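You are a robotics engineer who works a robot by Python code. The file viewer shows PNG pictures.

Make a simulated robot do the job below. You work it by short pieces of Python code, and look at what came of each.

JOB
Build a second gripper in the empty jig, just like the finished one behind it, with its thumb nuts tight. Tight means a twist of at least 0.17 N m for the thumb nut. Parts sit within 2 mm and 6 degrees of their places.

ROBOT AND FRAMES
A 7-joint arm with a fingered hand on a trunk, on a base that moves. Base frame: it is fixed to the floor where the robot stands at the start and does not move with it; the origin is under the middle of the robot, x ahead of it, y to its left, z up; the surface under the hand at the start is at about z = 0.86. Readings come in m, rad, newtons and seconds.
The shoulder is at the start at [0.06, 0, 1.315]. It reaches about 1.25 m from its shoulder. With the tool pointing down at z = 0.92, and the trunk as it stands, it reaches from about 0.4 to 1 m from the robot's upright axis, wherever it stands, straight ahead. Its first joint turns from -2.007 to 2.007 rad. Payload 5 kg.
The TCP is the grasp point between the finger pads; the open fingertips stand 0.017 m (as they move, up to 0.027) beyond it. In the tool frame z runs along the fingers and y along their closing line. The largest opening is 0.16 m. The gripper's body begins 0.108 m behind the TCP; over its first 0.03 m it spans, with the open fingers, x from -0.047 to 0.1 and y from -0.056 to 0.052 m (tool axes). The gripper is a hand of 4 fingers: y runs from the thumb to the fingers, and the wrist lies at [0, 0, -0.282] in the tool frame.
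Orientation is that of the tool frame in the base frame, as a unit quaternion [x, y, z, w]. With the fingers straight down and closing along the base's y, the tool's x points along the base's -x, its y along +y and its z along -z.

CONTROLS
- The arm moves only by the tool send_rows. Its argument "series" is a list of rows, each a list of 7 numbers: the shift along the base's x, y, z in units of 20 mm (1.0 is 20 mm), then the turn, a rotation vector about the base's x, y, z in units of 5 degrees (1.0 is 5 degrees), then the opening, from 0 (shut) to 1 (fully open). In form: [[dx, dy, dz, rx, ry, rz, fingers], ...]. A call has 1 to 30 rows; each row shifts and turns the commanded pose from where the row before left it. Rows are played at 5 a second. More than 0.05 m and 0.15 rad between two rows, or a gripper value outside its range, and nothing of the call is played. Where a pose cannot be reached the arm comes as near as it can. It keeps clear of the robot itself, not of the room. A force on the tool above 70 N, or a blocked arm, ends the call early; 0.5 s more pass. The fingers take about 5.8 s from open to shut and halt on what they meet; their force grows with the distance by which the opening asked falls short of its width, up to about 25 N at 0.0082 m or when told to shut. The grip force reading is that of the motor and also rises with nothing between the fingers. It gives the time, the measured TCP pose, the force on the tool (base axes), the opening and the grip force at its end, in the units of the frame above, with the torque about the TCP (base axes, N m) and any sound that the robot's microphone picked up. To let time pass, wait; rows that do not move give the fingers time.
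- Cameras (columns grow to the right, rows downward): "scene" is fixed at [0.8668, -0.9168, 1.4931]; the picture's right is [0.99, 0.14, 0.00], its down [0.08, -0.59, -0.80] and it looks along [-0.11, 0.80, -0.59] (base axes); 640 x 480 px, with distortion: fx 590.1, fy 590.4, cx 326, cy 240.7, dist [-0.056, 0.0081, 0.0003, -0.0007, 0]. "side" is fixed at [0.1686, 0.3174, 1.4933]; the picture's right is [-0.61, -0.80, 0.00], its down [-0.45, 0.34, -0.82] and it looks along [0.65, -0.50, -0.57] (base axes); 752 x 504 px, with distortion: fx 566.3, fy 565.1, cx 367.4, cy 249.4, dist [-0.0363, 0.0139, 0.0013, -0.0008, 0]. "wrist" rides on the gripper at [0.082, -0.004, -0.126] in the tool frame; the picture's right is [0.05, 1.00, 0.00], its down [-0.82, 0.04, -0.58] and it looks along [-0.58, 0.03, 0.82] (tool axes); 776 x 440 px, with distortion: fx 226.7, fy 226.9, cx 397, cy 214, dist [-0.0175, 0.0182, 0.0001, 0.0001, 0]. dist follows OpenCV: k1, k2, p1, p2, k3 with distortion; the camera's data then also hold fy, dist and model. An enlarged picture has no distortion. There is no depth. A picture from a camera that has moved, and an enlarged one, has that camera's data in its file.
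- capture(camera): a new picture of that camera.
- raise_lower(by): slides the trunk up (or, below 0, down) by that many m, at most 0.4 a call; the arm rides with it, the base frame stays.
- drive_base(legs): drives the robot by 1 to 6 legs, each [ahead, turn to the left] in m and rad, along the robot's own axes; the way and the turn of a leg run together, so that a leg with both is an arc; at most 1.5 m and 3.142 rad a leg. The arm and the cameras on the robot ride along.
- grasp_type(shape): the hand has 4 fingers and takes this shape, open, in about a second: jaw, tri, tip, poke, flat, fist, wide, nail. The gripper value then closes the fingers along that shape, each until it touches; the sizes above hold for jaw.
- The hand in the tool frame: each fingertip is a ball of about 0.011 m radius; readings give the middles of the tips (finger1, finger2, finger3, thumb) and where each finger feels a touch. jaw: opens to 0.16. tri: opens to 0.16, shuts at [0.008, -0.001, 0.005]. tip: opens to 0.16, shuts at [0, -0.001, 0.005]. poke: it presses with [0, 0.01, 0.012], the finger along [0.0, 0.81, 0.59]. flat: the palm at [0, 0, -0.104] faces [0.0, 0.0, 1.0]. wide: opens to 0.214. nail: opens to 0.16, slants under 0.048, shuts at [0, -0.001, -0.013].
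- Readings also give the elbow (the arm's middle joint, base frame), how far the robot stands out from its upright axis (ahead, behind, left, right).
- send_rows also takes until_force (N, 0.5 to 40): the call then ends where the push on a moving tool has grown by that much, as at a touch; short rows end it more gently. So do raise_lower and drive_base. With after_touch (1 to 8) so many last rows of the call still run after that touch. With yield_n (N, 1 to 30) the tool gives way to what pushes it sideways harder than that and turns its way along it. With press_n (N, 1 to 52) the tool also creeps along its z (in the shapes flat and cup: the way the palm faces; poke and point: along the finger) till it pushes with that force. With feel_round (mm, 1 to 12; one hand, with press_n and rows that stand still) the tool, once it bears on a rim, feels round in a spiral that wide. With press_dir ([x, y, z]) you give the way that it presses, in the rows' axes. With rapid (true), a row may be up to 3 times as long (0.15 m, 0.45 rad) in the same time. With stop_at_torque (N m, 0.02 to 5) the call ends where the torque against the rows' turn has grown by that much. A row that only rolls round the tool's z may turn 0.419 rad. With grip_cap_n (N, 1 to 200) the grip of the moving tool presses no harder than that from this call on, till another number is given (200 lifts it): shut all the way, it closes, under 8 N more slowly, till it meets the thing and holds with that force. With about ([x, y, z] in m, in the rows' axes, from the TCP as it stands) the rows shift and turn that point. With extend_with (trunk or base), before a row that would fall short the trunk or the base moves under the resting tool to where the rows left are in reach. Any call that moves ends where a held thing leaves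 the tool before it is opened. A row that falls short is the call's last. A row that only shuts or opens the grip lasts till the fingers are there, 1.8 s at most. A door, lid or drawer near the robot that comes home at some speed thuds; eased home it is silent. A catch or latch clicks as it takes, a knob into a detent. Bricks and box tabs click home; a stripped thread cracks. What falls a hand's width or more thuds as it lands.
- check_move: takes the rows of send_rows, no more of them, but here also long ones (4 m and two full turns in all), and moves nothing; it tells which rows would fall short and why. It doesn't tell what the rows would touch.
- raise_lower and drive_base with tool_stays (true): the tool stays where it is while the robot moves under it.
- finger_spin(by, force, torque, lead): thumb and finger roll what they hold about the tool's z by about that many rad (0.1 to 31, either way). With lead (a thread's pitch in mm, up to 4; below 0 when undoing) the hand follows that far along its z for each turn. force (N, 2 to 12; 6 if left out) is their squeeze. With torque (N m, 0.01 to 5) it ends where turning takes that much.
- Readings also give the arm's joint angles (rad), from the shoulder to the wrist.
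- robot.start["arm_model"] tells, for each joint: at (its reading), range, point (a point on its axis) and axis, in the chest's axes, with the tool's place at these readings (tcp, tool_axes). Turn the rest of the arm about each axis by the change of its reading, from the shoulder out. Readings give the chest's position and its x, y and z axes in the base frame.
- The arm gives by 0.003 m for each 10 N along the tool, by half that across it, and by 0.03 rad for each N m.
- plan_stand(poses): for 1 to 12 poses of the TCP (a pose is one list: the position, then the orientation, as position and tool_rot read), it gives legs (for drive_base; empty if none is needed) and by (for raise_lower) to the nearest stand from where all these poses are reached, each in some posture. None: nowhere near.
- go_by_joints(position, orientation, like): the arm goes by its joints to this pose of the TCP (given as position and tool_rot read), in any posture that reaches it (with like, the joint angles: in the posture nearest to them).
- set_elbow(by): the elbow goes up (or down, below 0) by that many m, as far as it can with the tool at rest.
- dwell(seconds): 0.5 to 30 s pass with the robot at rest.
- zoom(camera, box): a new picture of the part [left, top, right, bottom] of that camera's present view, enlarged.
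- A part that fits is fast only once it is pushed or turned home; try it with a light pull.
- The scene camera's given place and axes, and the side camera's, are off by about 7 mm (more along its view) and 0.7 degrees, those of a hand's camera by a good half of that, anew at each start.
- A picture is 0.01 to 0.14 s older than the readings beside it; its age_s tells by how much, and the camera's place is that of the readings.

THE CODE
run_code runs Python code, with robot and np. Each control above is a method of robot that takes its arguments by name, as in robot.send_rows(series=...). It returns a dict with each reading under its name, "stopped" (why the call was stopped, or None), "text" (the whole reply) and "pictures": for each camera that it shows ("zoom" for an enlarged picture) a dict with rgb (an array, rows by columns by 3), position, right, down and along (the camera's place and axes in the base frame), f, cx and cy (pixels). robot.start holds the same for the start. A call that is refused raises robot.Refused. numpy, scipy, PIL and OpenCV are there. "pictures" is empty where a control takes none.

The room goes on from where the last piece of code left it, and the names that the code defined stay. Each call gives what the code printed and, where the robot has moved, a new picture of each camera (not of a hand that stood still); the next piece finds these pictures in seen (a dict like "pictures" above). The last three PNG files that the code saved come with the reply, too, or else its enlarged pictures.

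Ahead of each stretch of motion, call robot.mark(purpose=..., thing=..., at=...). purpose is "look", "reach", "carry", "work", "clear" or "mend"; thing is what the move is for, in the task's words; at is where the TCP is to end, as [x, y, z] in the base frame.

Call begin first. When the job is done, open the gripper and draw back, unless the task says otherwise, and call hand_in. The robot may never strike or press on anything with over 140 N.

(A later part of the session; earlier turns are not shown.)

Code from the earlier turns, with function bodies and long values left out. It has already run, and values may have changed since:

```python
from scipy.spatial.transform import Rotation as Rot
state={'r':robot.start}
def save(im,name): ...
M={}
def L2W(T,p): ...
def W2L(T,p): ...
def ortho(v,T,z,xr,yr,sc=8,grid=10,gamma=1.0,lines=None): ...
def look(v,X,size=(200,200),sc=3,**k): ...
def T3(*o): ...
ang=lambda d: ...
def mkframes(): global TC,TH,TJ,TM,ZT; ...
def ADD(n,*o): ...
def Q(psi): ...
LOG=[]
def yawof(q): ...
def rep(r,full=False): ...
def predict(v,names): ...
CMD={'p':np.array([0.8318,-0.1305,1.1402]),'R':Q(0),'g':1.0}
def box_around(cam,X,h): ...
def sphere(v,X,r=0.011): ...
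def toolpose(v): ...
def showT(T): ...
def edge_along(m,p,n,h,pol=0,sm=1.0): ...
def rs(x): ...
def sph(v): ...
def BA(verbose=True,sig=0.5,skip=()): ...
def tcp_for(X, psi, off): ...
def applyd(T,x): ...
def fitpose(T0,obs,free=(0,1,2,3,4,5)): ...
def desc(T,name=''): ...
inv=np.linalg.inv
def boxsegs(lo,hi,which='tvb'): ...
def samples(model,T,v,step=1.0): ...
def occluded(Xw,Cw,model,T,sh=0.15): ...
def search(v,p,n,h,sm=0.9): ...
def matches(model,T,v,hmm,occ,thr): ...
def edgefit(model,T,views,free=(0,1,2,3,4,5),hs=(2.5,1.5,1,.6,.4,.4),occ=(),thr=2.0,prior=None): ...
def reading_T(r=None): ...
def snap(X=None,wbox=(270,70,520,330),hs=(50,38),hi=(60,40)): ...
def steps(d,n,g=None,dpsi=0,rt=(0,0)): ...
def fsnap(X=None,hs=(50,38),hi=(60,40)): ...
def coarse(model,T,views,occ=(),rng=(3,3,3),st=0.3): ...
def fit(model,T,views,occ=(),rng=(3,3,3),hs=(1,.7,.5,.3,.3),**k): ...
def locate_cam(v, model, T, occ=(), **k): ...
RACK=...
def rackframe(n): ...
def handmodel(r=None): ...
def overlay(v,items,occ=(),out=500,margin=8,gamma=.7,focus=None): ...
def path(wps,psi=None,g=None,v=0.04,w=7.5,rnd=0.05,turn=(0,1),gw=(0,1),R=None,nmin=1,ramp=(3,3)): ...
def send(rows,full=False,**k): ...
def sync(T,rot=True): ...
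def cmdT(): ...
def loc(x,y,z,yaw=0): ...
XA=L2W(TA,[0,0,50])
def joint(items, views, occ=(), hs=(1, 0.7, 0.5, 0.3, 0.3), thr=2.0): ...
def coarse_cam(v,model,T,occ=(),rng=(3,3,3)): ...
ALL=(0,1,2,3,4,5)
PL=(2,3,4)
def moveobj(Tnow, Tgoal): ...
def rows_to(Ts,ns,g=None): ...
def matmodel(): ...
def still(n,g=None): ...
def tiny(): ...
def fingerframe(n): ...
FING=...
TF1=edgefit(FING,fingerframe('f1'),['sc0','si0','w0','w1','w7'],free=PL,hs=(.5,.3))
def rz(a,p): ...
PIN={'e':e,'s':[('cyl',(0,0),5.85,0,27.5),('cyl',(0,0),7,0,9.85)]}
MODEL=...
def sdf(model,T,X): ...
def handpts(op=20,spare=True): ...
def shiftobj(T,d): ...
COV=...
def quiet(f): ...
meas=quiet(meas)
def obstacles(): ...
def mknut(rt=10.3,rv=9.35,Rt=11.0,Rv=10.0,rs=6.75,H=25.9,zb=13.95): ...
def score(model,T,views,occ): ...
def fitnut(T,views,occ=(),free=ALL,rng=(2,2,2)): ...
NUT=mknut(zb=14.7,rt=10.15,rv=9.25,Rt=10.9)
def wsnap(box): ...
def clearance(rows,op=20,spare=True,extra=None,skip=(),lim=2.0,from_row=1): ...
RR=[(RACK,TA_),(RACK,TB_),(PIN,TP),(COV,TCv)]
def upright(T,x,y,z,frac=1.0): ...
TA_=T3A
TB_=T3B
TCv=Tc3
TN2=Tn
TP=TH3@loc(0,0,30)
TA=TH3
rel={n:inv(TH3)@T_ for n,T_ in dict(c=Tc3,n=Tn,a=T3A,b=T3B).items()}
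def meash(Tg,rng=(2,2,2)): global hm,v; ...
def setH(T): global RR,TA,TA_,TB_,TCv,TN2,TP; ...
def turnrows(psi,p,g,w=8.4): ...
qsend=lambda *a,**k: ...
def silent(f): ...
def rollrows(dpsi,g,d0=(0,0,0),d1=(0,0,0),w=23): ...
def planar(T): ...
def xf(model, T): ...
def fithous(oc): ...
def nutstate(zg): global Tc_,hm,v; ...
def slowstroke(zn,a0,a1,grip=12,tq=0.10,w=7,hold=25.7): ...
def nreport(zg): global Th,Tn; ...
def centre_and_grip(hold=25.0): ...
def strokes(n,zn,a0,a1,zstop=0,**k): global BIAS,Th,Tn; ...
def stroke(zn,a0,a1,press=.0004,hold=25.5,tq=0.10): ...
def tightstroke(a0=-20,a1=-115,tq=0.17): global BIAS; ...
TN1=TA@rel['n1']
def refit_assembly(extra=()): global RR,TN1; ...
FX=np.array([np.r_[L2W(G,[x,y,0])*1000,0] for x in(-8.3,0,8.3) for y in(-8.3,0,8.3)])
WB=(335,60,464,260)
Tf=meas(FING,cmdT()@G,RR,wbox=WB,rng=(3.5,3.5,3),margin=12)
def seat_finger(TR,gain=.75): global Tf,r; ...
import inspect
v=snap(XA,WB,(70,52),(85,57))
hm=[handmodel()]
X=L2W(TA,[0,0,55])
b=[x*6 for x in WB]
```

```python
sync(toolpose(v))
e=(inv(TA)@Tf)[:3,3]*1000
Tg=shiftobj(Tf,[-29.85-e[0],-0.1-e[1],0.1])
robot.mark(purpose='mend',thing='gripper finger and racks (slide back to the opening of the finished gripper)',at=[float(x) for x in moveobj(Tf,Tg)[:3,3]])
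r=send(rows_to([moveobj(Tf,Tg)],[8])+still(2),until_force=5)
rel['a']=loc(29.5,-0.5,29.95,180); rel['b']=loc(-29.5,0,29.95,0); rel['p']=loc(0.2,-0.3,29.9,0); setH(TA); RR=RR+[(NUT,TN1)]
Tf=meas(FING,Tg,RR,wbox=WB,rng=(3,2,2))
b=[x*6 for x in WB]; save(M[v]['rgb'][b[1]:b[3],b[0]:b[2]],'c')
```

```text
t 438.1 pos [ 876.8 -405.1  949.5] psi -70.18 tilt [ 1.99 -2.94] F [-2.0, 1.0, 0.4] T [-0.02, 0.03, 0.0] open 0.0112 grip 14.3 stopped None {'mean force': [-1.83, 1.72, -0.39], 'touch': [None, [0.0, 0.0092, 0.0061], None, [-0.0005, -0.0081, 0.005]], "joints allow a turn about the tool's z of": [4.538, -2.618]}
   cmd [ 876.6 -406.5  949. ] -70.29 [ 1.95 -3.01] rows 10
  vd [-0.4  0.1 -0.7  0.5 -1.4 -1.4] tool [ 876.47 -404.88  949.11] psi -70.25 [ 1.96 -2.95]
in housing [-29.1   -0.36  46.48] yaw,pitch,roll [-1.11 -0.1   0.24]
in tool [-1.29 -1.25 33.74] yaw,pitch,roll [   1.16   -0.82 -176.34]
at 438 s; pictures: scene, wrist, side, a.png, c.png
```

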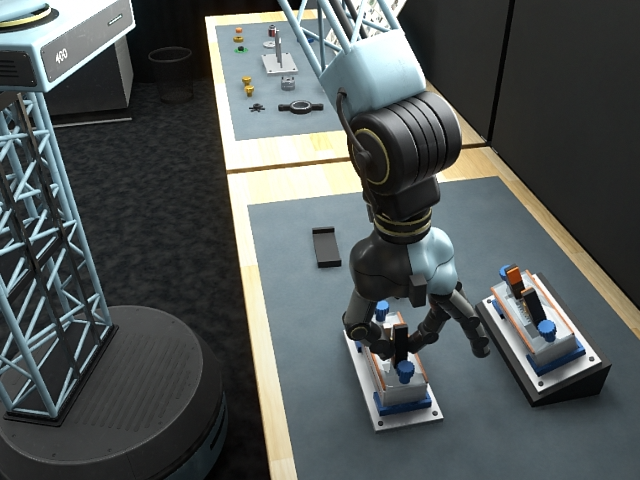

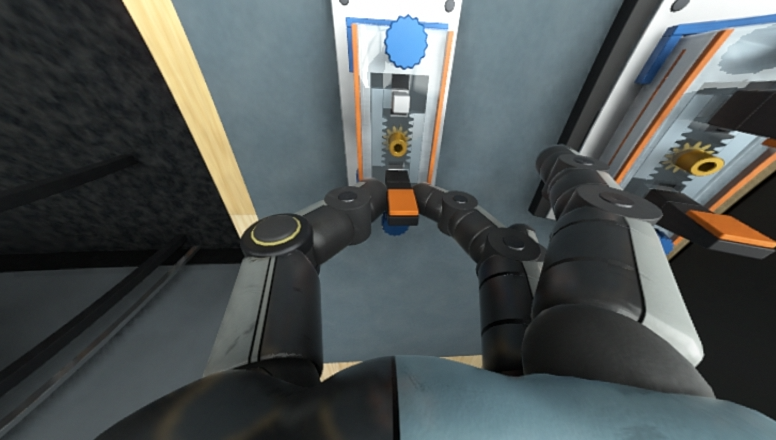

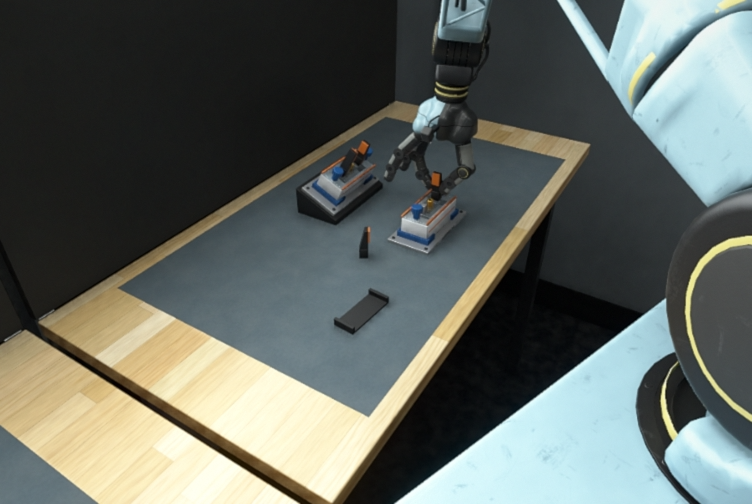

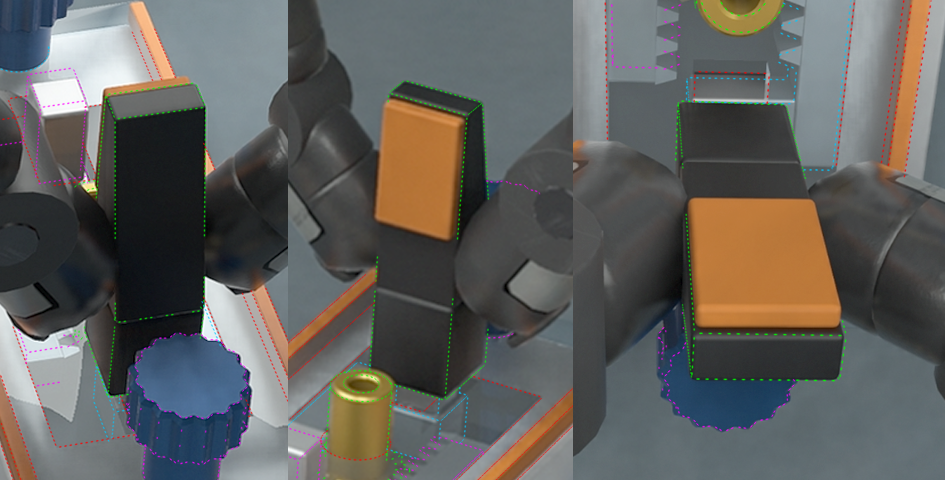

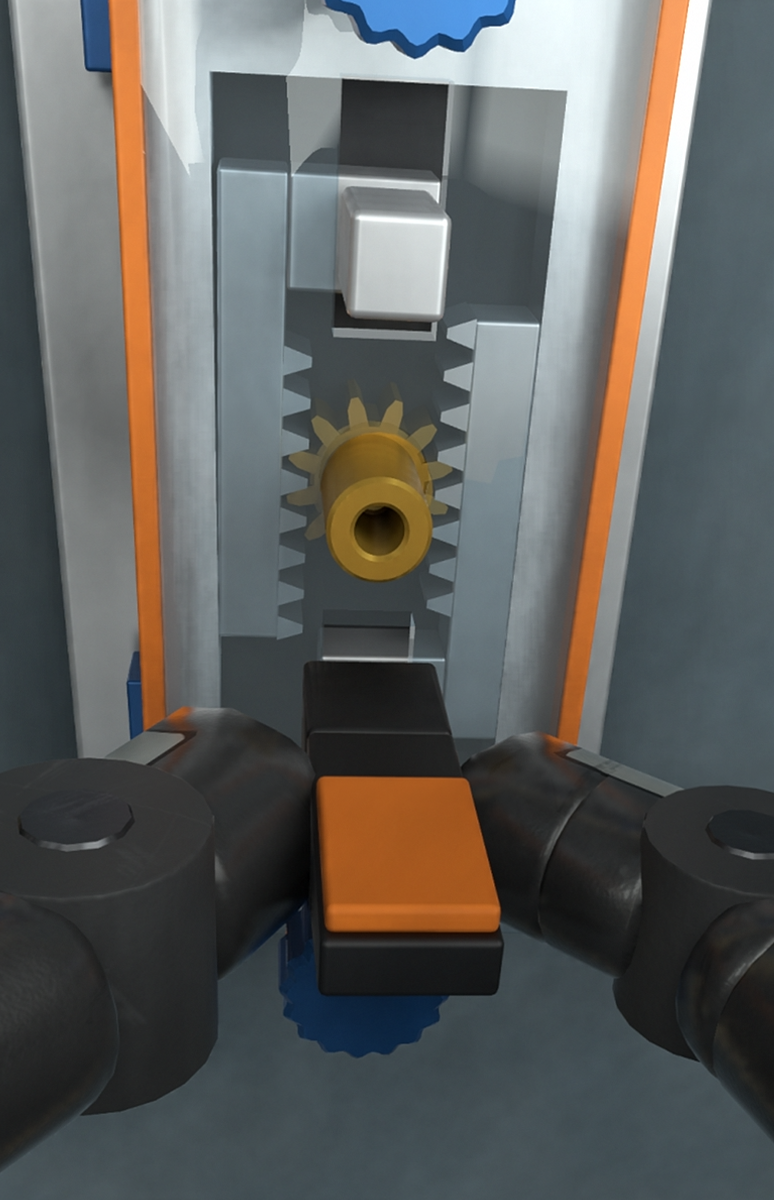

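```python
rel['a']=loc(28.0,-1,29.95,180); rel['b']=loc(-29.0,0,29.95,0); rel['p']=loc(0.2,-0.3,29.9,8); setH(TA)
refit_assembly(extra=[(FING,Tf)])
desc(inv(TA)@Tf,'finger')
ims=[overlay(k,[(RACK,TA_),(PIN,TP),(RACK,TB_)],occ=hm+[(FING,Tf)],out=600) for k in ('sc','si',v)]
for im,n in zip(ims,'abc'): save(im,n)
print(PIN.keys())
```

```text
housing [-0.34 -0.06  8.22] yaw,pitch,roll [-0.64  0.    0.  ]
c [ 0.59 -0.32 40.2 ] yaw,pitch,roll [-0.09  0.    0.  ]
n [-55.78  -0.07  45.23] yaw,pitch,roll [19.58 -0.    0.  ]
a [26.92 -0.03 29.95] yaw,pitch,roll [179.74   0.     0.  ]
b [-29.44  -0.74  29.95] yaw,pitch,roll [-0.66  0.    0.  ]
n1 [55.85  0.07 45.35] yaw,pitch,roll [21.14 -0.    0.  ]
p [-0.34  0.08 29.9 ] yaw,pitch,roll [12.02  0.    0.  ]
finger [-29.13  -0.27  46.48] yaw,pitch,roll [-1.03 -0.1   0.24]
dict_keys(['e', 's'])
at 438 s; pictures: a.png, b.png, c.png
```

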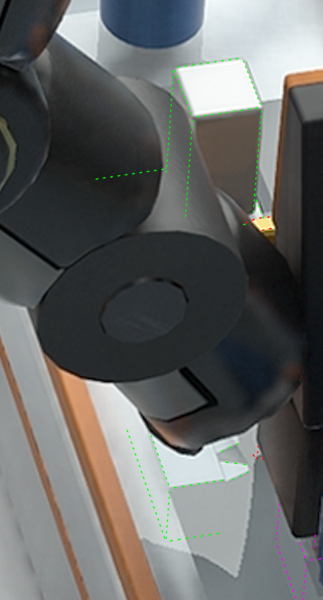

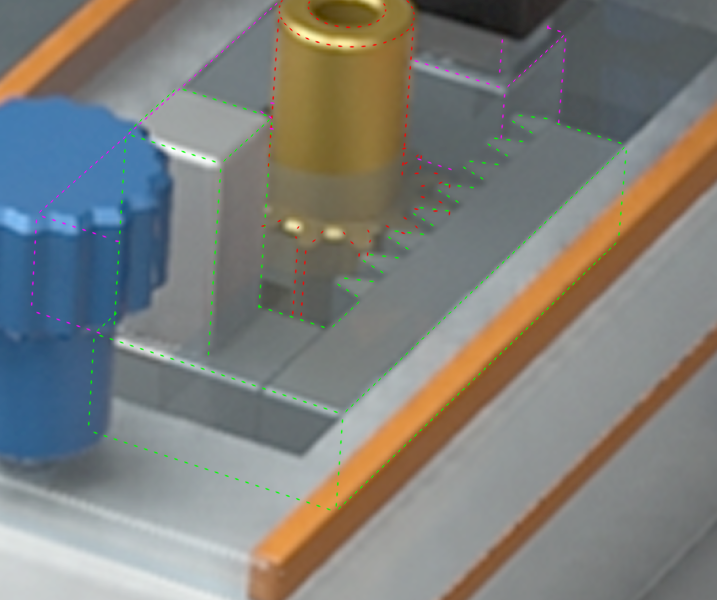

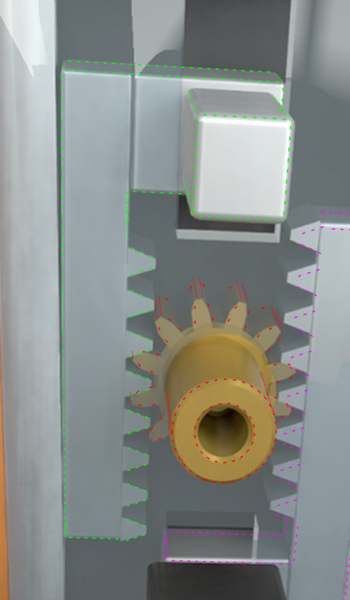

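```python
T1=shiftobj(Tf,[-1.1,0.3,0]); T2=shiftobj(Tf,[-1.1,0.3,1.0])
robot.mark(purpose='work',thing='gripper finger (last millimetre, then a light pull to try the snap)',at=[float(x) for x in moveobj(Tf,T2)[:3,3]])
r=send(rows_to([moveobj(Tf,T1),moveobj(Tf,T2)],[2,4])+still(2),until_force=2.5)
Tf=meas(FING,T1,RR,wbox=WB,rng=(2,2,2),show=False); tiny()
```

```text
t 439.9 pos [ 876.9 -407.4  950.9] psi -70.18 tilt [ 1.99 -2.94] F [0.5, 0.7, -2.5] T [-0.07, 0.04, 0.01] open 0.0112 grip 13.8 stopped None {'mean force': [-0.03, 0.33, -1.92], 'touch': [None, [-0.0003, 0.009, 0.0066], None, [-0.0004, -0.0083, 0.0046]], "joints allow a turn about the tool's z of": [4.538, -2.618]}
   cmd [ 876.7 -407.7  950. ] -70.29 [ 1.95 -3.01] rows 8
  vd [-1.3 -1.   0.9  1.6 -0.2 -0.7] tool [ 876.24 -406.05  949.51] psi -70.32 [ 1.86 -3.  ]
in housing [-30.64  -0.03  46.62] yaw,pitch,roll [-1.28  0.42 -0.42]
in tool [-1.71 -0.92 34.03] yaw,pitch,roll [   1.31   -1.24 -176.98]
at 440 s; pictures: scene, wrist, side
```

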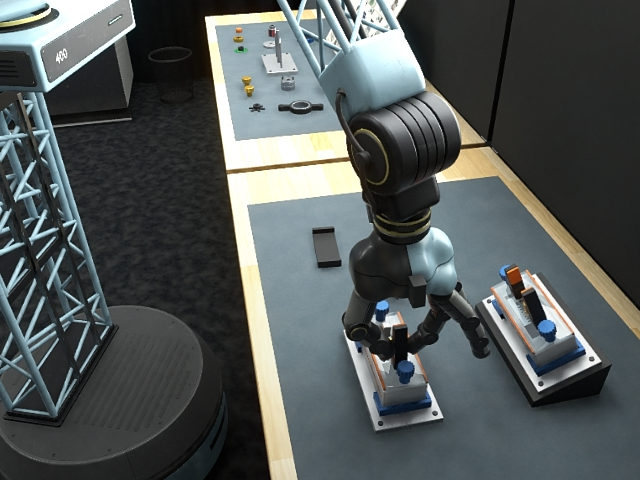

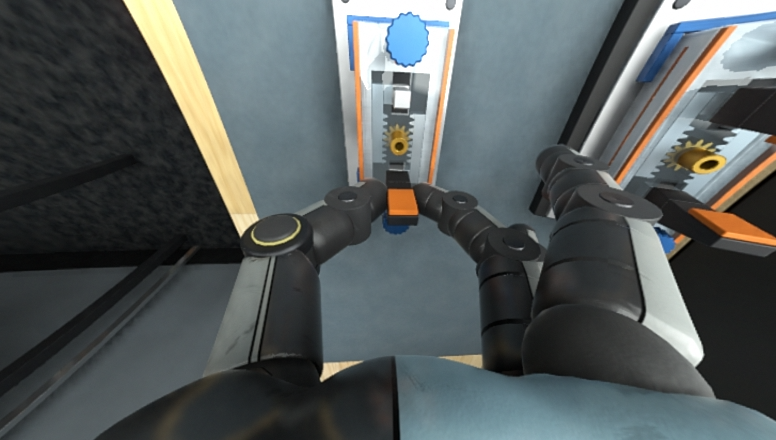

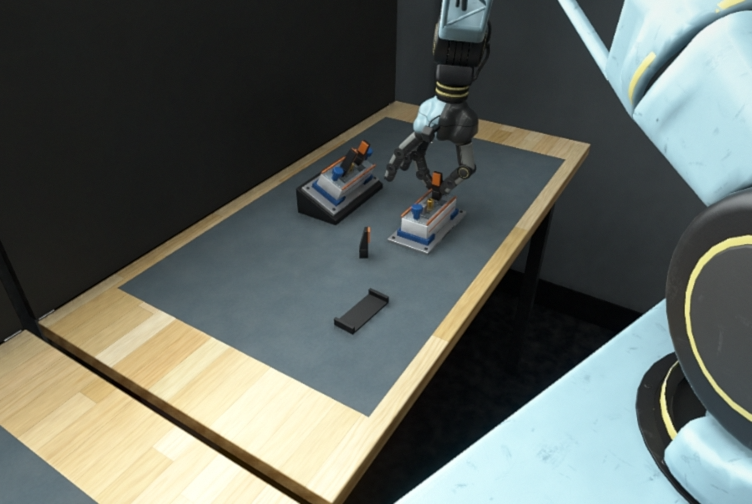

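```python
TF2=Tf.copy()
rel['a']=loc(28.4,0,29.95,180); rel['b']=loc(-30.4,0,29.95,0); rel['p']=loc(0.,0.,29.9,3); setH(TA)
refit_assembly(extra=[(FING,Tf)])
vv=snap(L2W(TF1,[0,0,30]),WB,(40,30),(45,30))
T=quiet(joint)([(FING,TF1,PL)],['sc','si'],hm)[0]
desc(TF1,'old');desc(T,'new')
save(np.hstack([overlay(k,[(FING,T)],occ=hm,out=500) for k in ('sc','si')]),'a')
psi=ang(TF1[:,0]); GP=[1.5,0,29]; tgt=tcp_for(L2W(TF1,GP),psi,[0,-0.3,5.1]); print(psi,tgt,CMD['p'])
print(FING['s'])
```

```text
housing [-0.36 -0.03  8.22] yaw,pitch,roll [-0.55  0.    0.  ]
c [ 0.64 -0.36 40.2 ] yaw,pitch,roll [-0.17  0.    0.  ]
n [-55.63  -0.1   45.06] yaw,pitch,roll [19.74 -0.    0.  ]
a [28.44  0.11 29.95] yaw,pitch,roll [179.98   0.     0.  ]
b [-31.2   -0.62  29.95] yaw,pitch,roll [0.17 0.   0.  ]
n1 [55.88 -0.06 45.36] yaw,pitch,roll [21.12 -0.    0.  ]
p [-0.23  0.05 29.9 ] yaw,pitch,roll [4.86 0.   0.  ]
old [ 869.47 -212.92  860.63] yaw,pitch,roll [-127.63    0.      0.  ]
new [ 869.82 -213.26  860.63] yaw,pitch,roll [-127.66    0.      0.  ]
-127.62535721830253 [ 0.8688 -0.2143  0.8947] [ 0.8767 -0.4077  0.95  ]
[('box', (-8.3, -8.3, 0), (8.3, 8.3, 20)), ('box', (7.300000000000001, -8, 30), (11.3, 8, 60)), ('box', (np.float64(-7.2951690821256046), -8.3, 0), (8.3, 8.3, np.float64(24.0))), ('box', (np.float64(-6.251261406333871), -8.3, 0), (8.3, 8.3, np.float64(28.155555555555555))), ('box', (np.float64(-5.2073537305421365), -8.3, 0), (8.3, 8.3, np.float64(32.31111111111111))), ('box', (np.float64(-4.163446054750403), -8.3, 0), (8.3, 8.3, np.float64(36.46666666666667))), ('box', (np.float64(-3.1195383789586693), -8.3, 0), (8.3, 8.3, np.float64(40.62222222222222))), ('box', (np.float64(-2.0756307031669374), -8.3, 0), (8.3, 8.3, np.float64(44.77777777777777))), ('box', (np.float64(-1.031723027375202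), -8.3, 0), (8.3, 8.3, np.float64(48.93333333333333))), ('box', (np.float64(0.01218464841653244), -8.3, 0), (8.3, 8.3, np.float64(53.08888888888889))), ('box', (np.float64(1.0560923242082652), -8.3, 0), (8.3, 8.3, np.float64(57.24444444444444))), ('box', (np.float64(2.0999999999999996), -8.3, 0), (8.3, 8.3, np.float64(61.4)))]
at 440 s; pictures: a.png
```

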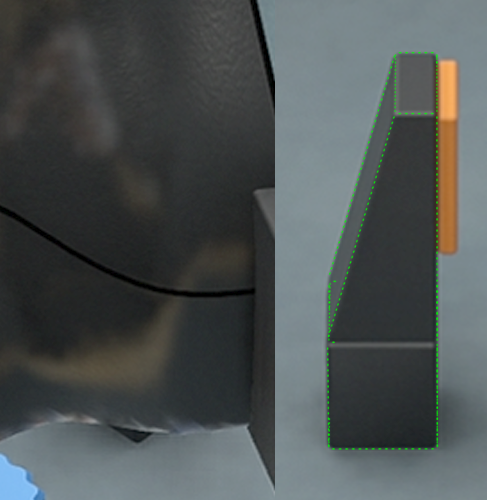

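```python
p0=CMD['p'].copy(); g0=CMD['g']; CMD['g']=0.028/0.16
hov=tgt+[0,0,0.03]
rows=path([p0+[0,0,0.055]+0.015*TA[:3,0],[tgt[0],tgt[1],1.0],hov],psi=psi,g=0.032/0.16,v=0.035,rnd=0.04,turn=(0.2,0.75))+still(1,0.032/0.16)
clearance(rows,op=28,spare=True,skip=[],lim=2)
# final descent clearance
sv=dict(CMD); CMD['p']=hov.copy(); CMD['R']=Q(psi); clearance(steps([0,0,-0.03],3),op=26,spare=True,skip=[],lim=1); CMD.update(sv)
CMD['g']=g0
robot.mark(purpose='clear',thing='first gripper finger',at=[float(x) for x in p0])
r=send(still(1,0.028/0.16))
robot.mark(purpose='reach',thing='second gripper finger',at=[float(x) for x in tgt])
r=send(rows)
```

```text
{'model': (4.5, 19, 'spare'), 'rackB': (20.2, 1, 'thumb'), 'f1': (4.9, 19, 'thumb'), 'f2': (4.5, 1, 'finger'), 'n2': (18.3, 1, 'thumb')} rows 21
{'model': (4.1, 1, 'spare'), 'f1': (3.9, 2, 'thumb'), 'table': (16.1, 2, 'thumb')} rows 3
t 441.4 pos [ 876.2 -406.4  951.2] psi -70.18 tilt [ 1.99 -2.94] F [-0.2, -0.2, 0.1] T [-0.01, 0.01, -0.02] open 0.0284 grip 0.0 stopped None {'mean force': [-0.13, 0.15, -0.73], "joints allow a turn about the tool's z of": [4.538, -2.618]}
   cmd [ 876.7 -407.7  950. ] -70.29 [ 1.95 -3.01] rows 1
t 446.0 pos [ 866.9 -213.4  924.6] psi -127.54 tilt [-0.1  -0.05] F [0.6, 0.2, 0.2] T [-0.02, 0.0, 0.04] open 0.0314 grip 0.0 stopped None {"joints allow a turn about the tool's z of": [3.491, -4.014]}
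   cmd [ 868.8 -214.3  924.7] -127.63 [-0.  0.] rows 21
at 446 s; pictures: scene, wrist, side
```

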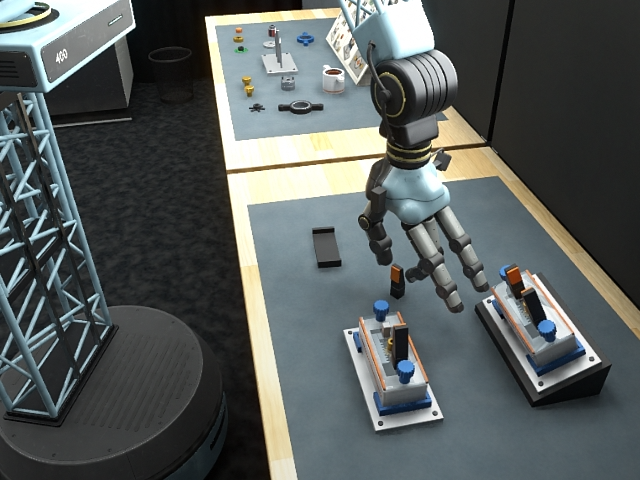

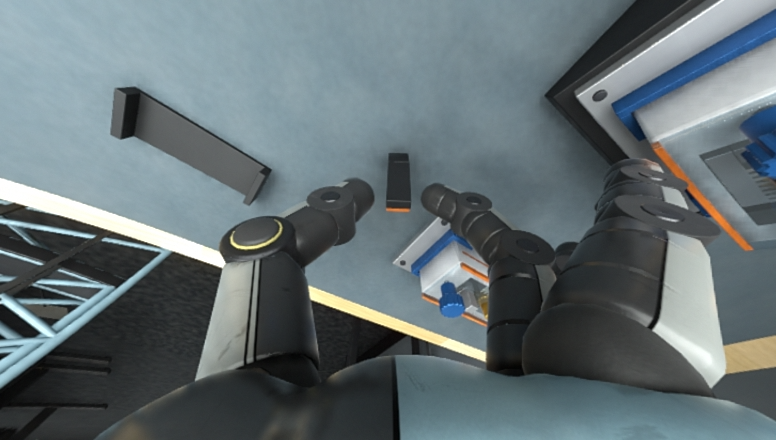

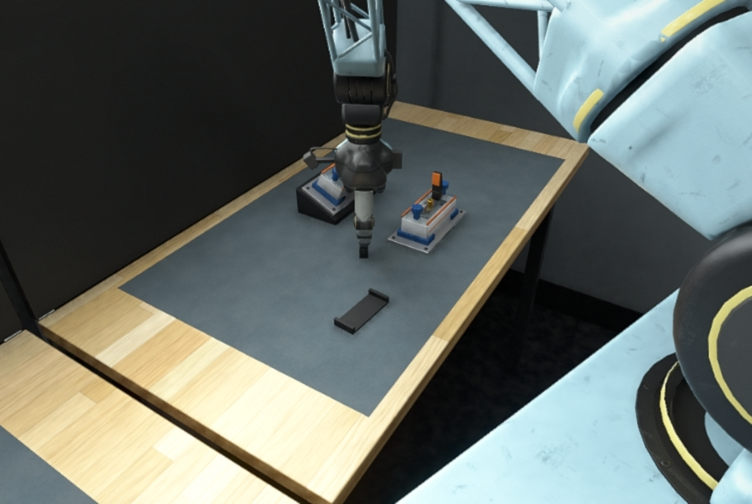

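```python
v=snap(XA,WB,(70,75),(85,57)); hm=[handmodel()]
rel['b']=loc(-30.5,0,29.95,0); setH(TA)
refit_assembly(extra=[(FING,TF2)])
TF2=quiet(joint)([(FING,TF2,ALL)],['sc','si'],hm+RR)[0]; desc(inv(TA)@TF2,'finger B')
v=snap(L2W(TF1,[0,0,30]),WB,(130,70),(60,50))
T=quiet(joint)([(FING,TF1,PL)],['sc','si'],hm)[0]; desc(T,'f1')
coarse_cam(v,FING,T,hm)
T=quiet(joint)([(FING,T,PL)],['sc','si',v],hm)[0]; desc(T,'f1'); desc(toolpose(v),'tool'); desc(inv(toolpose(v))@T,'in tool')
save(np.hstack([overlay(k,[(FING,T)],occ=hm,out=500) for k in ('sc','si',v)]),'a')
P,L=handpts(26,True); X=L2W(cmdT(),P[:,:3]); d=sdf(MODEL,TM,X)-P[:,3]; j=d.argmin(); print(P[j],L[j],d[j],W2L(TM,X[j]))
print(MODEL['s'])
print(state['r']['fingertips'])
z=robot.zoom(camera='wrist',box=[540,60,776,260]); save(z['pictures']['zoom']['rgb'],'b')
z=robot.zoom(camera='scene',box=[420,230,560,335]); save(z['pictures']['zoom']['rgb'],'c')
```

```text
housing [-0.23  0.08  8.22] yaw,pitch,roll [-0.5  0.   0. ]
c [ 0.44 -0.46 40.2 ] yaw,pitch,roll [-0.21  0.    0.  ]
n [-55.91  -0.1   45.24] yaw,pitch,roll [19.38 -0.    0.  ]
a [28.37  0.04 29.95] yaw,pitch,roll [179.97   0.     0.  ]
b [-30.89  -0.67  29.95] yaw,pitch,roll [-1.09  0.    0.  ]
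n1 [55.76 -0.15 45.26] yaw,pitch,roll [20.69 -0.    0.  ]
p [-0.44  0.1  29.9 ] yaw,pitch,roll [4.33 0.   0.  ]
finger B [-30.37  -0.52  46.35] yaw,pitch,roll [-1.57  0.15 -0.05]
f1 [ 869.21 -212.49  860.63] yaw,pitch,roll [-127.05    0.      0.  ]
  vd [ 1.2  0.2  0.   0.2 -1.1  0.9] tool [ 867.72 -213.6   923.73] psi -127.64 [-0.12 -0.06]
f1 [ 869.18 -212.65  860.63] yaw,pitch,roll [-128.33    0.      0.  ]
tool [ 867.72 -213.6   923.73] yaw,pitch,roll [ 52.36   0.06 179.87]
in tool [ 1.7   0.44 63.09] yaw,pitch,roll [-179.31   -0.06  179.87]
[ 30. 124. -15.  13.] spare 4.529295742287495 [63.9062 40.3289 66.8766]
[('box', (-97, -50, -30), (97, 50, 0)), ('box', (-88, -43, 0), (88, 43, 10)), ('box', (-71, -35, 0), (71, 35, 20)), ('box', (-64, -29, 0), (64, 29, 53.5)), ('cyl', (56, 0), 10.5, 50, 80), ('cyl', (-56, 0), 10.5, 50, 80), ('box', (18, -8.3, 50), (38.5, 8.3, 115.5)), ('box', (-38.5, -8.3, 50), (-18, 8.3, 115.5))]
[[0.0293, 0.1254, -0.0148], [-0.0003, 0.0259, 0.0068], [-0.0294, 0.1241, -0.0144], [0.0004, -0.0286, 0.0039]]
at 446 s; pictures: a.png, b.png, c.png
```

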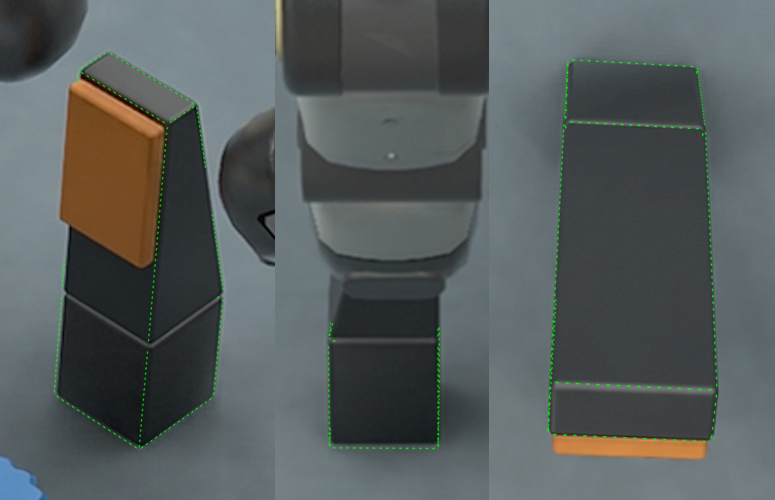

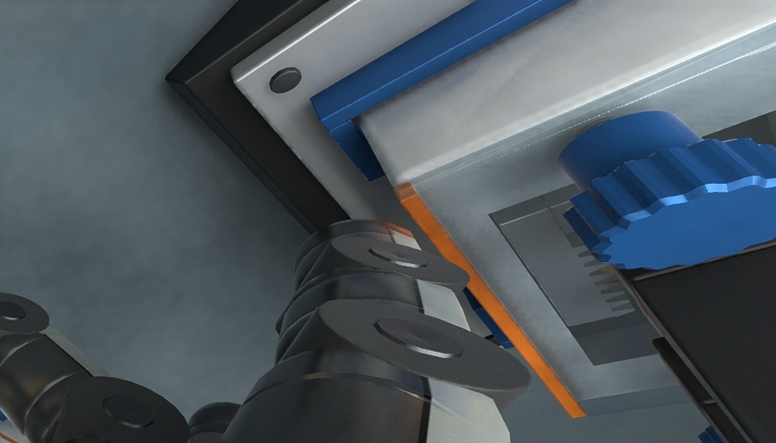

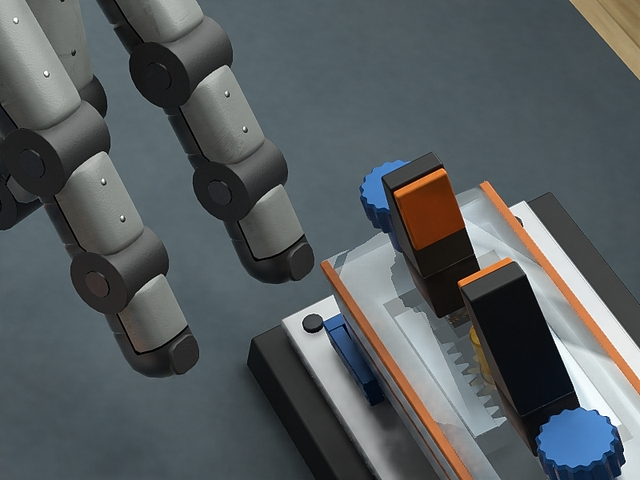

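```python
TF1=T.copy(); TF1[:3,:3]=Rot.from_euler('z',-127.6,degrees=True).as_matrix()
psi=-127.6; tgt=tcp_for(L2W(TF1,GP),psi,[0,-0.3,5.1]); print(tgt)
desc(TM,'model'); desc(TJ,'jig')
U=toolpose(v).copy()
for dz in range(0,31,5):
    V=U.copy(); V[:3,3]=U[:3,3]+(tgt-U[:3,3])*dz/30
    print(dz, (sdf(MODEL,TM,L2W(V,np.array([[29.3,125.4,-14.8],[30,115,-6],[30,105,0],[30,94.4,4.4]])))).round(1))
for l in LOG[-14:]:
    print(l.get('opening'), l.get('fingertips',[0])[0] if 'fingertips' in l else l.keys())
```

```text
[ 0.8685 -0.214   0.8947]
model [1068.59 -303.65  896.75] yaw,pitch,roll [110.22  -0.   -25.52]
jig [ 867.26 -377.71  860.63] yaw,pitch,roll [110.21   0.     0.  ]
0 [17.8 23.3 32.9 43.6]
5 [16.6 24.2 34.4 45.1]
10 [16.8 25.9 36.1 44.6]
15 [18.3 27.8 37.8 42.3]
20 [20.3 29.7 36.9 40.4]
25 [22.3 30.7 34.8 39. ]
30 [24.3 30.  33.3 38.2]
0.0168 [0.03, 0.1029, 0.001]
0.0168 [0.03, 0.1029, 0.001]
0.0318 [0.0295, 0.1247, -0.0139]
0.0318 [0.0306, 0.1232, -0.0133]
0.0249 [0.0304, 0.1212, -0.0119]
0.0132 [0.0298, 0.1094, -0.003]
0.0131 [0.0299, 0.0944, 0.0044]
0.0131 [0.0299, 0.0944, 0.0044]
0.0131 [0.0299, 0.0944, 0.0044]
0.0118 [0.0299, 0.0944, 0.0044]
0.0112 [0.0299, 0.0944, 0.0044]
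0.0112 [0.0299, 0.0944, 0.0044]
0.0284 [0.03, 0.1218, -0.0142]
0.0314 [0.0293, 0.1254, -0.0148]
at 446 s; pictures: none, as the robot has not moved
```

```python
sync(toolpose(v),rot=False)
away=np.array([-0.94,-0.34,0])
rows=path([CMD['p']+away*0.002+[0,0,-0.010],tgt],psi=psi,g=0.026/0.16,v=0.009,rnd=0.005,gw=(0,0.4))+still(2,0.026/0.16)
clearance(rows,op=26,lim=0.5)
robot.mark(purpose='reach',thing='second gripper finger',at=[float(x) for x in tgt])
r=send(rows)
v=snap(L2W(TF1,[0,0,30]),WB,(60,50),(60,50)); hm=[handmodel()]
coarse_cam(v,FING,TF1,hm)
T=quiet(joint)([(FING,TF1,PL)],['sc','si',v],hm)[0]; desc(T,'f1'); desc(toolpose(v),'tool'); desc(inv(toolpose(v))@T,'in tool')
save(np.hstack([overlay(k,[(FING,T)],occ=hm,out=500) for k in ('sc','si',v)]),'a'); print(r['fingertips'])
```

```text
{'model': (4.7, 1, 'spare'), 'f1': (2.9, 1, 'finger'), 'table': (16.1, 7, 'thumb')} rows 8
t 447.7 pos [ 868.  -213.7  897.9] psi -127.54 tilt [-0.1  -0.05] F [0.4, 0.2, -0.4] T [0.01, -0.02, 0.0] open 0.0246 grip 0.0 stopped None {'mean force': [0.44, -0.1, -0.57], "joints allow a turn about the tool's z of": [3.491, -4.014]}
   cmd [ 868.5 -214.   894.7] -127.6 [-0. -0.] rows 8
  vd [ 1.   0.4  0.3  0.3 -0.5 -0.4] tool [ 868.27 -213.3   896.66] psi -127.69 [-0.03 -0.13]
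f1 [ 869.26 -212.32  860.63] yaw,pitch,roll [-128.76    0.      0.  ]
tool [ 868.27 -213.3   896.66] yaw,pitch,roll [ 52.31  -0.06 179.87]
in tool [ 1.34  0.1  36.03] yaw,pitch,roll [-178.93    0.06  179.88]
[[0.0301, 0.1228, -0.013], [-0.0002, 0.0227, 0.006], [-0.0296, 0.1248, -0.0144], [0.0, -0.0252, 0.0034]]
at 448 s; pictures: scene, wrist, side, a.png
```

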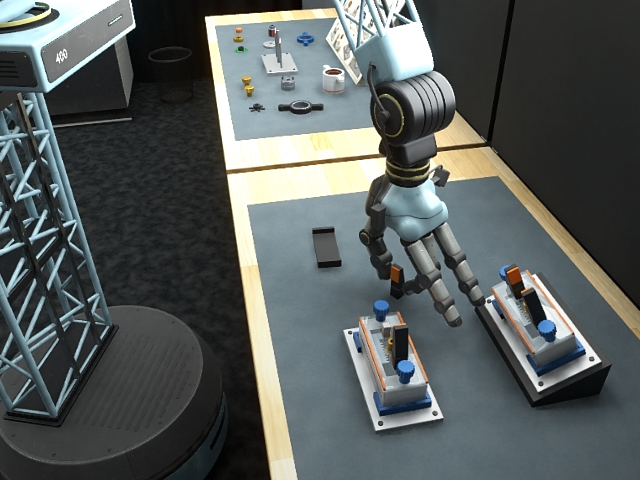

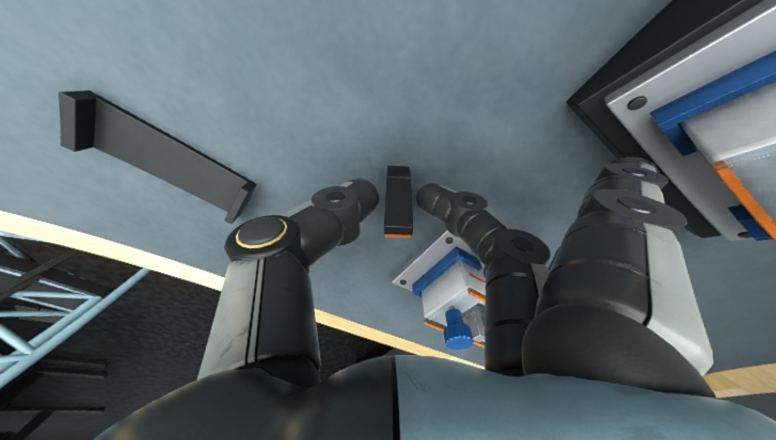

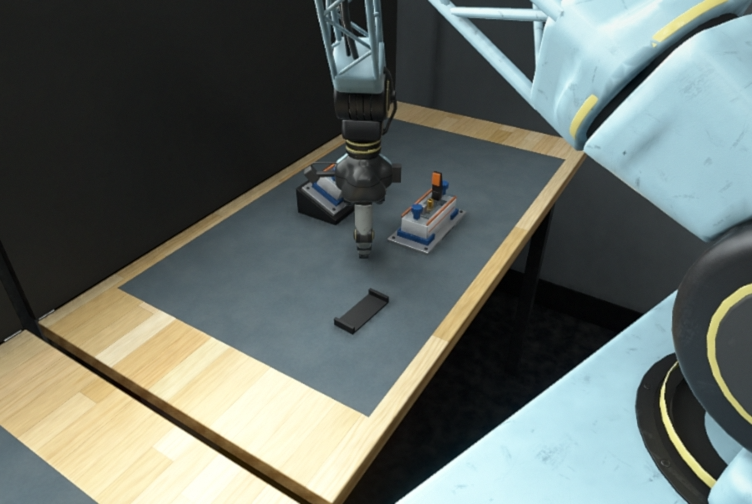

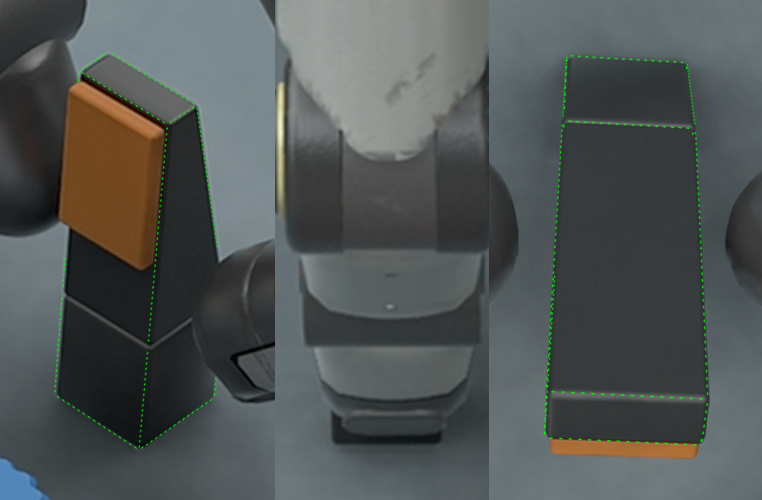

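```python
U=toolpose(v)
d=U[:3,1]*0.0006+np.array([0,0,-0.0012])
robot.mark(purpose='reach',thing='second gripper finger',at=[float(x) for x in CMD['p']+d])
r=send(steps(d,1,0.022/0.16)+still(3,0.0),grip_cap_n=14)
print(r['fingertips'])
```

```text
t 449.6 pos [ 867.5 -215.   895.8] psi -127.54 tilt [-0.1  -0.05] F [0.6, 0.3, 0.5] T [-0.02, 0.02, 0.04] open 0.0133 grip 13.7 stopped None {'mean force': [0.07, 0.1, -0.07], 'touch': [None, [0.0001, 0.0074, 0.006], None, [0.0005, -0.0088, 0.0033]], "joints allow a turn about the tool's z of": [3.491, -4.014]}
   cmd [ 869.  -214.4  893.5] -127.6 [-0. -0.] rows 4
[[0.0303, 0.1064, 0.0004], [0.0005, 0.0161, 0.0055], [-0.0293, 0.1084, -0.0003], [0.0005, -0.0186, 0.0039]]
at 450 s; pictures: scene, wrist, side
```

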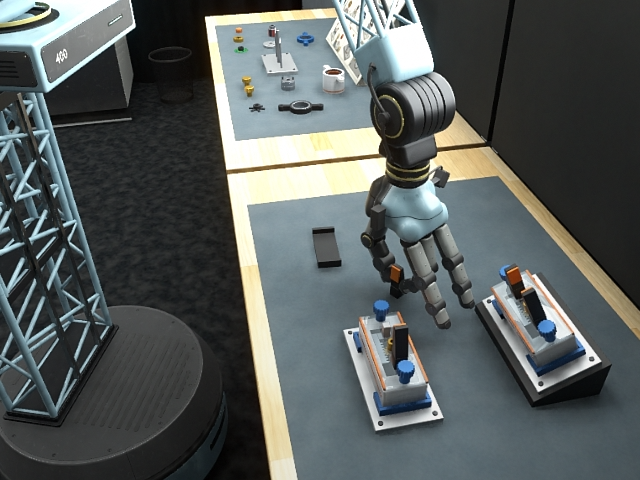

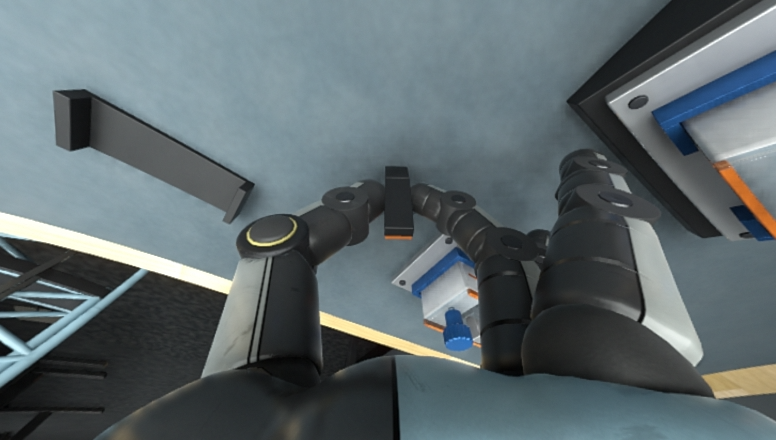

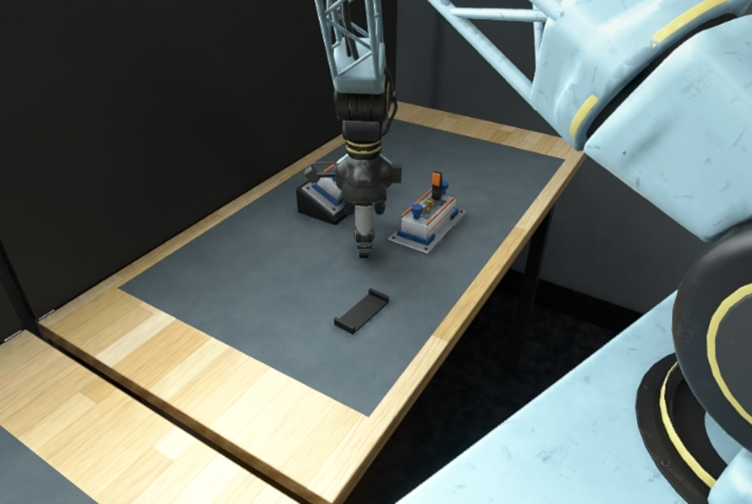

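```python
v=snap(L2W(TF1,[0,0,30]),WB,(60,50),(60,50)); hm=[handmodel()]
coarse_cam(v,FING,TF1,hm)
T=quiet(joint)([(FING,TF1,ALL)],['sc','si',v],hm)[0]; desc(T,'f1'); desc(toolpose(v),'tool'); G=inv(toolpose(v))@T; desc(G,'in tool')
save(np.hstack([overlay(k,[(FING,T)],occ=hm,out=500) for k in ('sc','si',v)]),'a')
print(FX); desc(TA_,'rackA'); print(RACK['s']); print(NUT['s'])
```

```text
vd [ 0.1 -0.2 -0.1 -0.4 -1.1  1.2] tool [ 867.95 -214.19  894.02] psi -127.64 [-0.09 -0.02]
f1 [ 868.11 -211.74  860.79] yaw,pitch,roll [-127.54   -0.78   -1.66]
tool [ 867.95 -214.19  894.02] yaw,pitch,roll [ 52.36   0.06 179.93]
in tool [ 2.08 -1.41 33.22] yaw,pitch,roll [179.9    0.72 178.27]
[[-9.7815  7.7368 33.8058  0.    ]
 [-9.8001 -0.5484 33.3109  0.    ]
 [-9.8186 -8.8336 32.8159  0.    ]
 [-1.482   7.7131 33.8916  0.    ]
 [-1.5005 -0.5721 33.3966  0.    ]
 [-1.5191 -8.8573 32.9017  0.    ]
 [ 6.8176  7.6894 33.9774  0.    ]
 [ 6.799  -0.5958 33.4824  0.    ]
 [ 6.7804 -8.881  32.9875  0.    ]]
rackA [ 857.65 -351.26  898.8 ] yaw,pitch,roll [-70.32   0.     0.  ]
[('box', (-5.85, -18.35, 0), (47.6, -10.9, 9.85)), ('box', (-5.85, -18.35, 0), (5.85, 5.85, 9.85)), ('box', (-4.6, -4.6, 0), (4.6, 4.6, 29.65)), ('box', (12.35, -11, 0), (14.35, -7.5, 9.85)), ('box', (17.061999999999998, -11, 0), (19.061999999999998, -7.5, 9.85)), ('box', (21.774, -11, 0), (23.774, -7.5, 9.85)), ('box', (26.485999999999997, -11, 0), (28.485999999999997, -7.5, 9.85)), ('box', (31.198, -11, 0), (33.198, -7.5, 9.85)), ('box', (35.91, -11, 0), (37.91, -7.5, 9.85)), ('box', (40.622, -11, 0), (42.622, -7.5, 9.85)), ('box', (45.333999999999996, -11, 0), (47.333999999999996, -7.5, 9.85))]
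[('cyl', (0, 0), 10.2, 14.7, 24.9), ('cyl', (0, 0), 6.75, 0, 15.7)]
at 450 s; pictures: a.png
```

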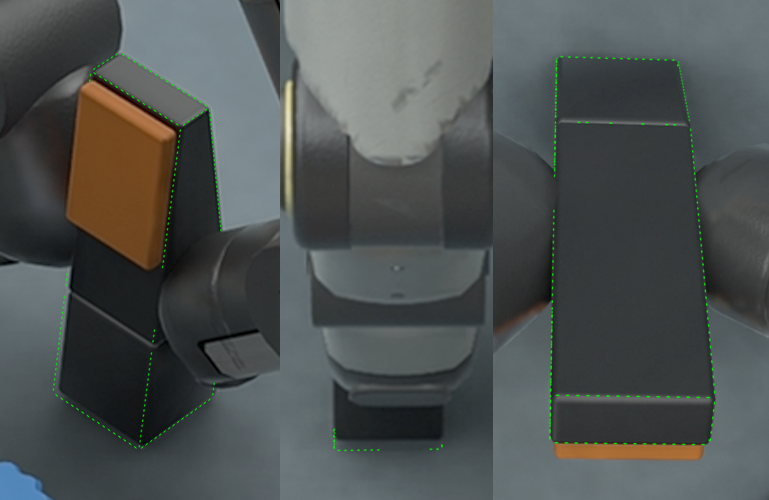

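```python
G0=np.eye(4); G0[:3,:3]=Rot.from_euler('ZYX',[180,0,176.5],degrees=True).as_matrix(); G0[:3,3]=[0.0018,-0.0006,0.0332]
T=toolpose(v)@G0
coarse_cam(v,FING,T,hm)
T=quiet(joint)([(FING,T,ALL)],['sc','si',v],hm)[0]; desc(T,'f1'); desc(toolpose(v),'tool'); G=inv(toolpose(v))@T; desc(G,'in tool')
save(np.hstack([overlay(k,[(FING,T)],occ=hm,out=500) for k in ('sc','si',v)]),'a')
```

```text
vd [ 0.7  0.5  0.3  0.2 -1.1  1.3] tool [ 868.57 -214.57  893.8 ] psi -127.64 [-0.09 -0.07]
f1 [ 868.68 -212.28  860.02] yaw,pitch,roll [-127.53   -0.4    -1.59]
tool [ 868.57 -214.57  893.8 ] yaw,pitch,roll [ 52.36   0.02 179.89]
in tool [ 1.89 -1.38 33.77] yaw,pitch,roll [179.89   0.38 178.3 ]
at 450 s; pictures: a.png
```

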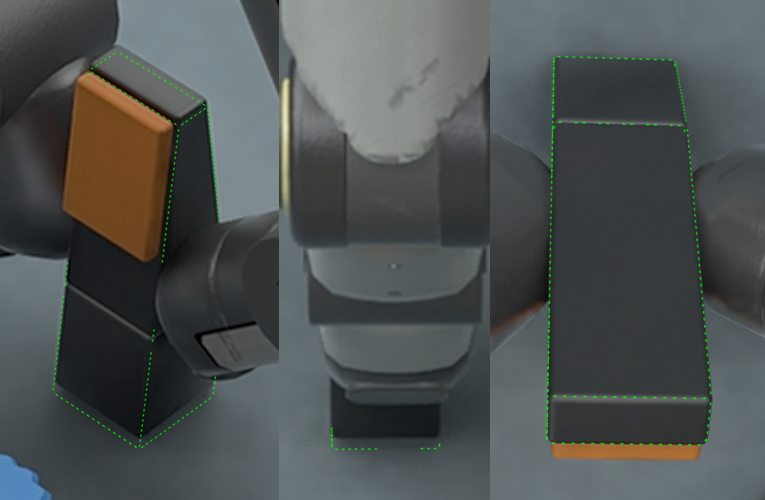

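```python
T=toolpose(v)@G0; T[2,3]=0.8618
T=quiet(joint)([(FING,T,ALL)],['sc','si'],hm)[0]; desc(T,'f1')
coarse_cam(v,FING,T,hm)
T=quiet(joint)([(FING,T,ALL)],['sc','si',v],hm)[0]; desc(T,'f1'); desc(toolpose(v),'tool'); G=inv(toolpose(v))@T; desc(G,'in tool')
save(np.hstack([overlay(k,[(FING,T)],occ=hm,out=500) for k in ('sc','si',v)]),'a')
```

```text
f1 [ 868.79 -212.11  862.09] yaw,pitch,roll [-126.3     0.47   -1.87]
  vd [ 0.8  0.1  0.2  0.1  0.  -0. ] tool [ 868.31 -214.56  895.58] psi -127.64 [-0.07 -0.06]
f1 [ 868.37 -212.24  861.69] yaw,pitch,roll [-127.77   -0.29   -1.68]
tool [ 868.31 -214.56  895.58] yaw,pitch,roll [ 52.36   0.02 179.91]
in tool [ 1.89 -1.42 33.88] yaw,pitch,roll [-179.88    0.27  178.23]
at 450 s; pictures: a.png
```

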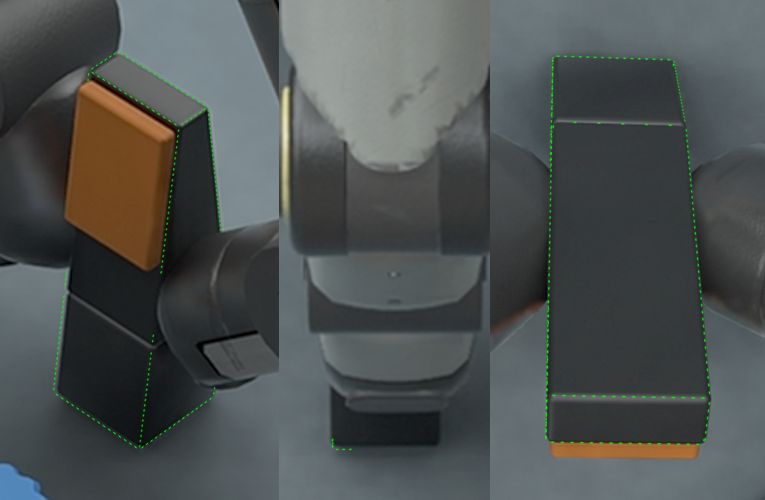

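```python
sync(toolpose(v))
FX=np.c_[L2W(G,np.array([[x,y,0] for x in(-8.3,0,8.3) for y in(-8.3,0,8.3)]))*1000,np.zeros(9)]
Tg=TA_@loc(0,0,35.5); U=Tg@inv(G); desc(U,'tool goal')
p0=CMD['p'].copy(); pe=U[:3,3]
rows=path([[p0[0]-0.01,p0[1]-0.004,0.998],[pe[0],pe[1],0.998],pe],R=Rot.from_matrix(U[:3,:3]),g=0.0,v=0.02,w=6,rnd=0.045,turn=(0.15,0.8),ramp=(4,5))+still(2,0.0)
clearance(rows,op=17,extra=FX,skip=['f1'],lim=2)
robot.mark(purpose='carry',thing='second gripper finger',at=[float(x) for x in (TA_@loc(0,0,16.5)@inv(G))[:3,3]])
r=send(rows)
RR=[(RACK,TA_),(RACK,TB_),(PIN,TP),(COV,TCv),(NUT,TN2),(NUT,TN1),(FING,TF2)]
Tf=meas(FING,Tg,RR,wbox=WB,margin=12,rng=(3,3,3)); desc(inv(TA_)@Tf,'on post')
```

```text
tool goal [ 858.7  -353.06  968.2 ] yaw,pitch,roll [109.81  -0.27 178.23]
{'model': (5.8, 2, 'spare'), 'housing': (19.1, 21, 'held'), 'rackA': (5.9, 23, 'held'), 'pin': (16.7, 21, 'held'), 'n1': (8.9, 23, 'held'), 'cover': (20.3, 23, 'held'), 'table': (6.2, 1, 'held')} rows 24
t 454.5 pos [ 858.9 -353.2  968.2] psi -70.11 tilt [ 0.73 -1.35] F [-0.1, 0.2, -0.4] T [0.01, -0.03, 0.0] open 0.0133 grip 13.9 stopped None {'mean force': [0.28, -0.23, 0.06], 'touch': [None, [-0.0001, 0.0083, 0.0061], None, [0.0002, -0.0093, 0.0038]], "joints allow a turn about the tool's z of": [4.538, -2.793]}
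   cmd [ 858.7 -353.1  968.2] -70.19 [ 0.85 -1.57] rows 24
  vd [ 0.1 -0.3 -0.6  1.4 -0.8  0.7] tool [ 860.14 -352.5   968.57] psi -70.25 [ 0.79 -1.36]
in housing [28.54 -1.2  65.95] yaw,pitch,roll [179.23   0.53  -0.59]
in tool [ 2.01 -1.58 33.75] yaw,pitch,roll [-179.18   -0.22  177.87]
on post [-0.17  1.25 36.  ] yaw,pitch,roll [-0.74  0.53 -0.59]
at 455 s; pictures: scene, wrist, side, a.png
```

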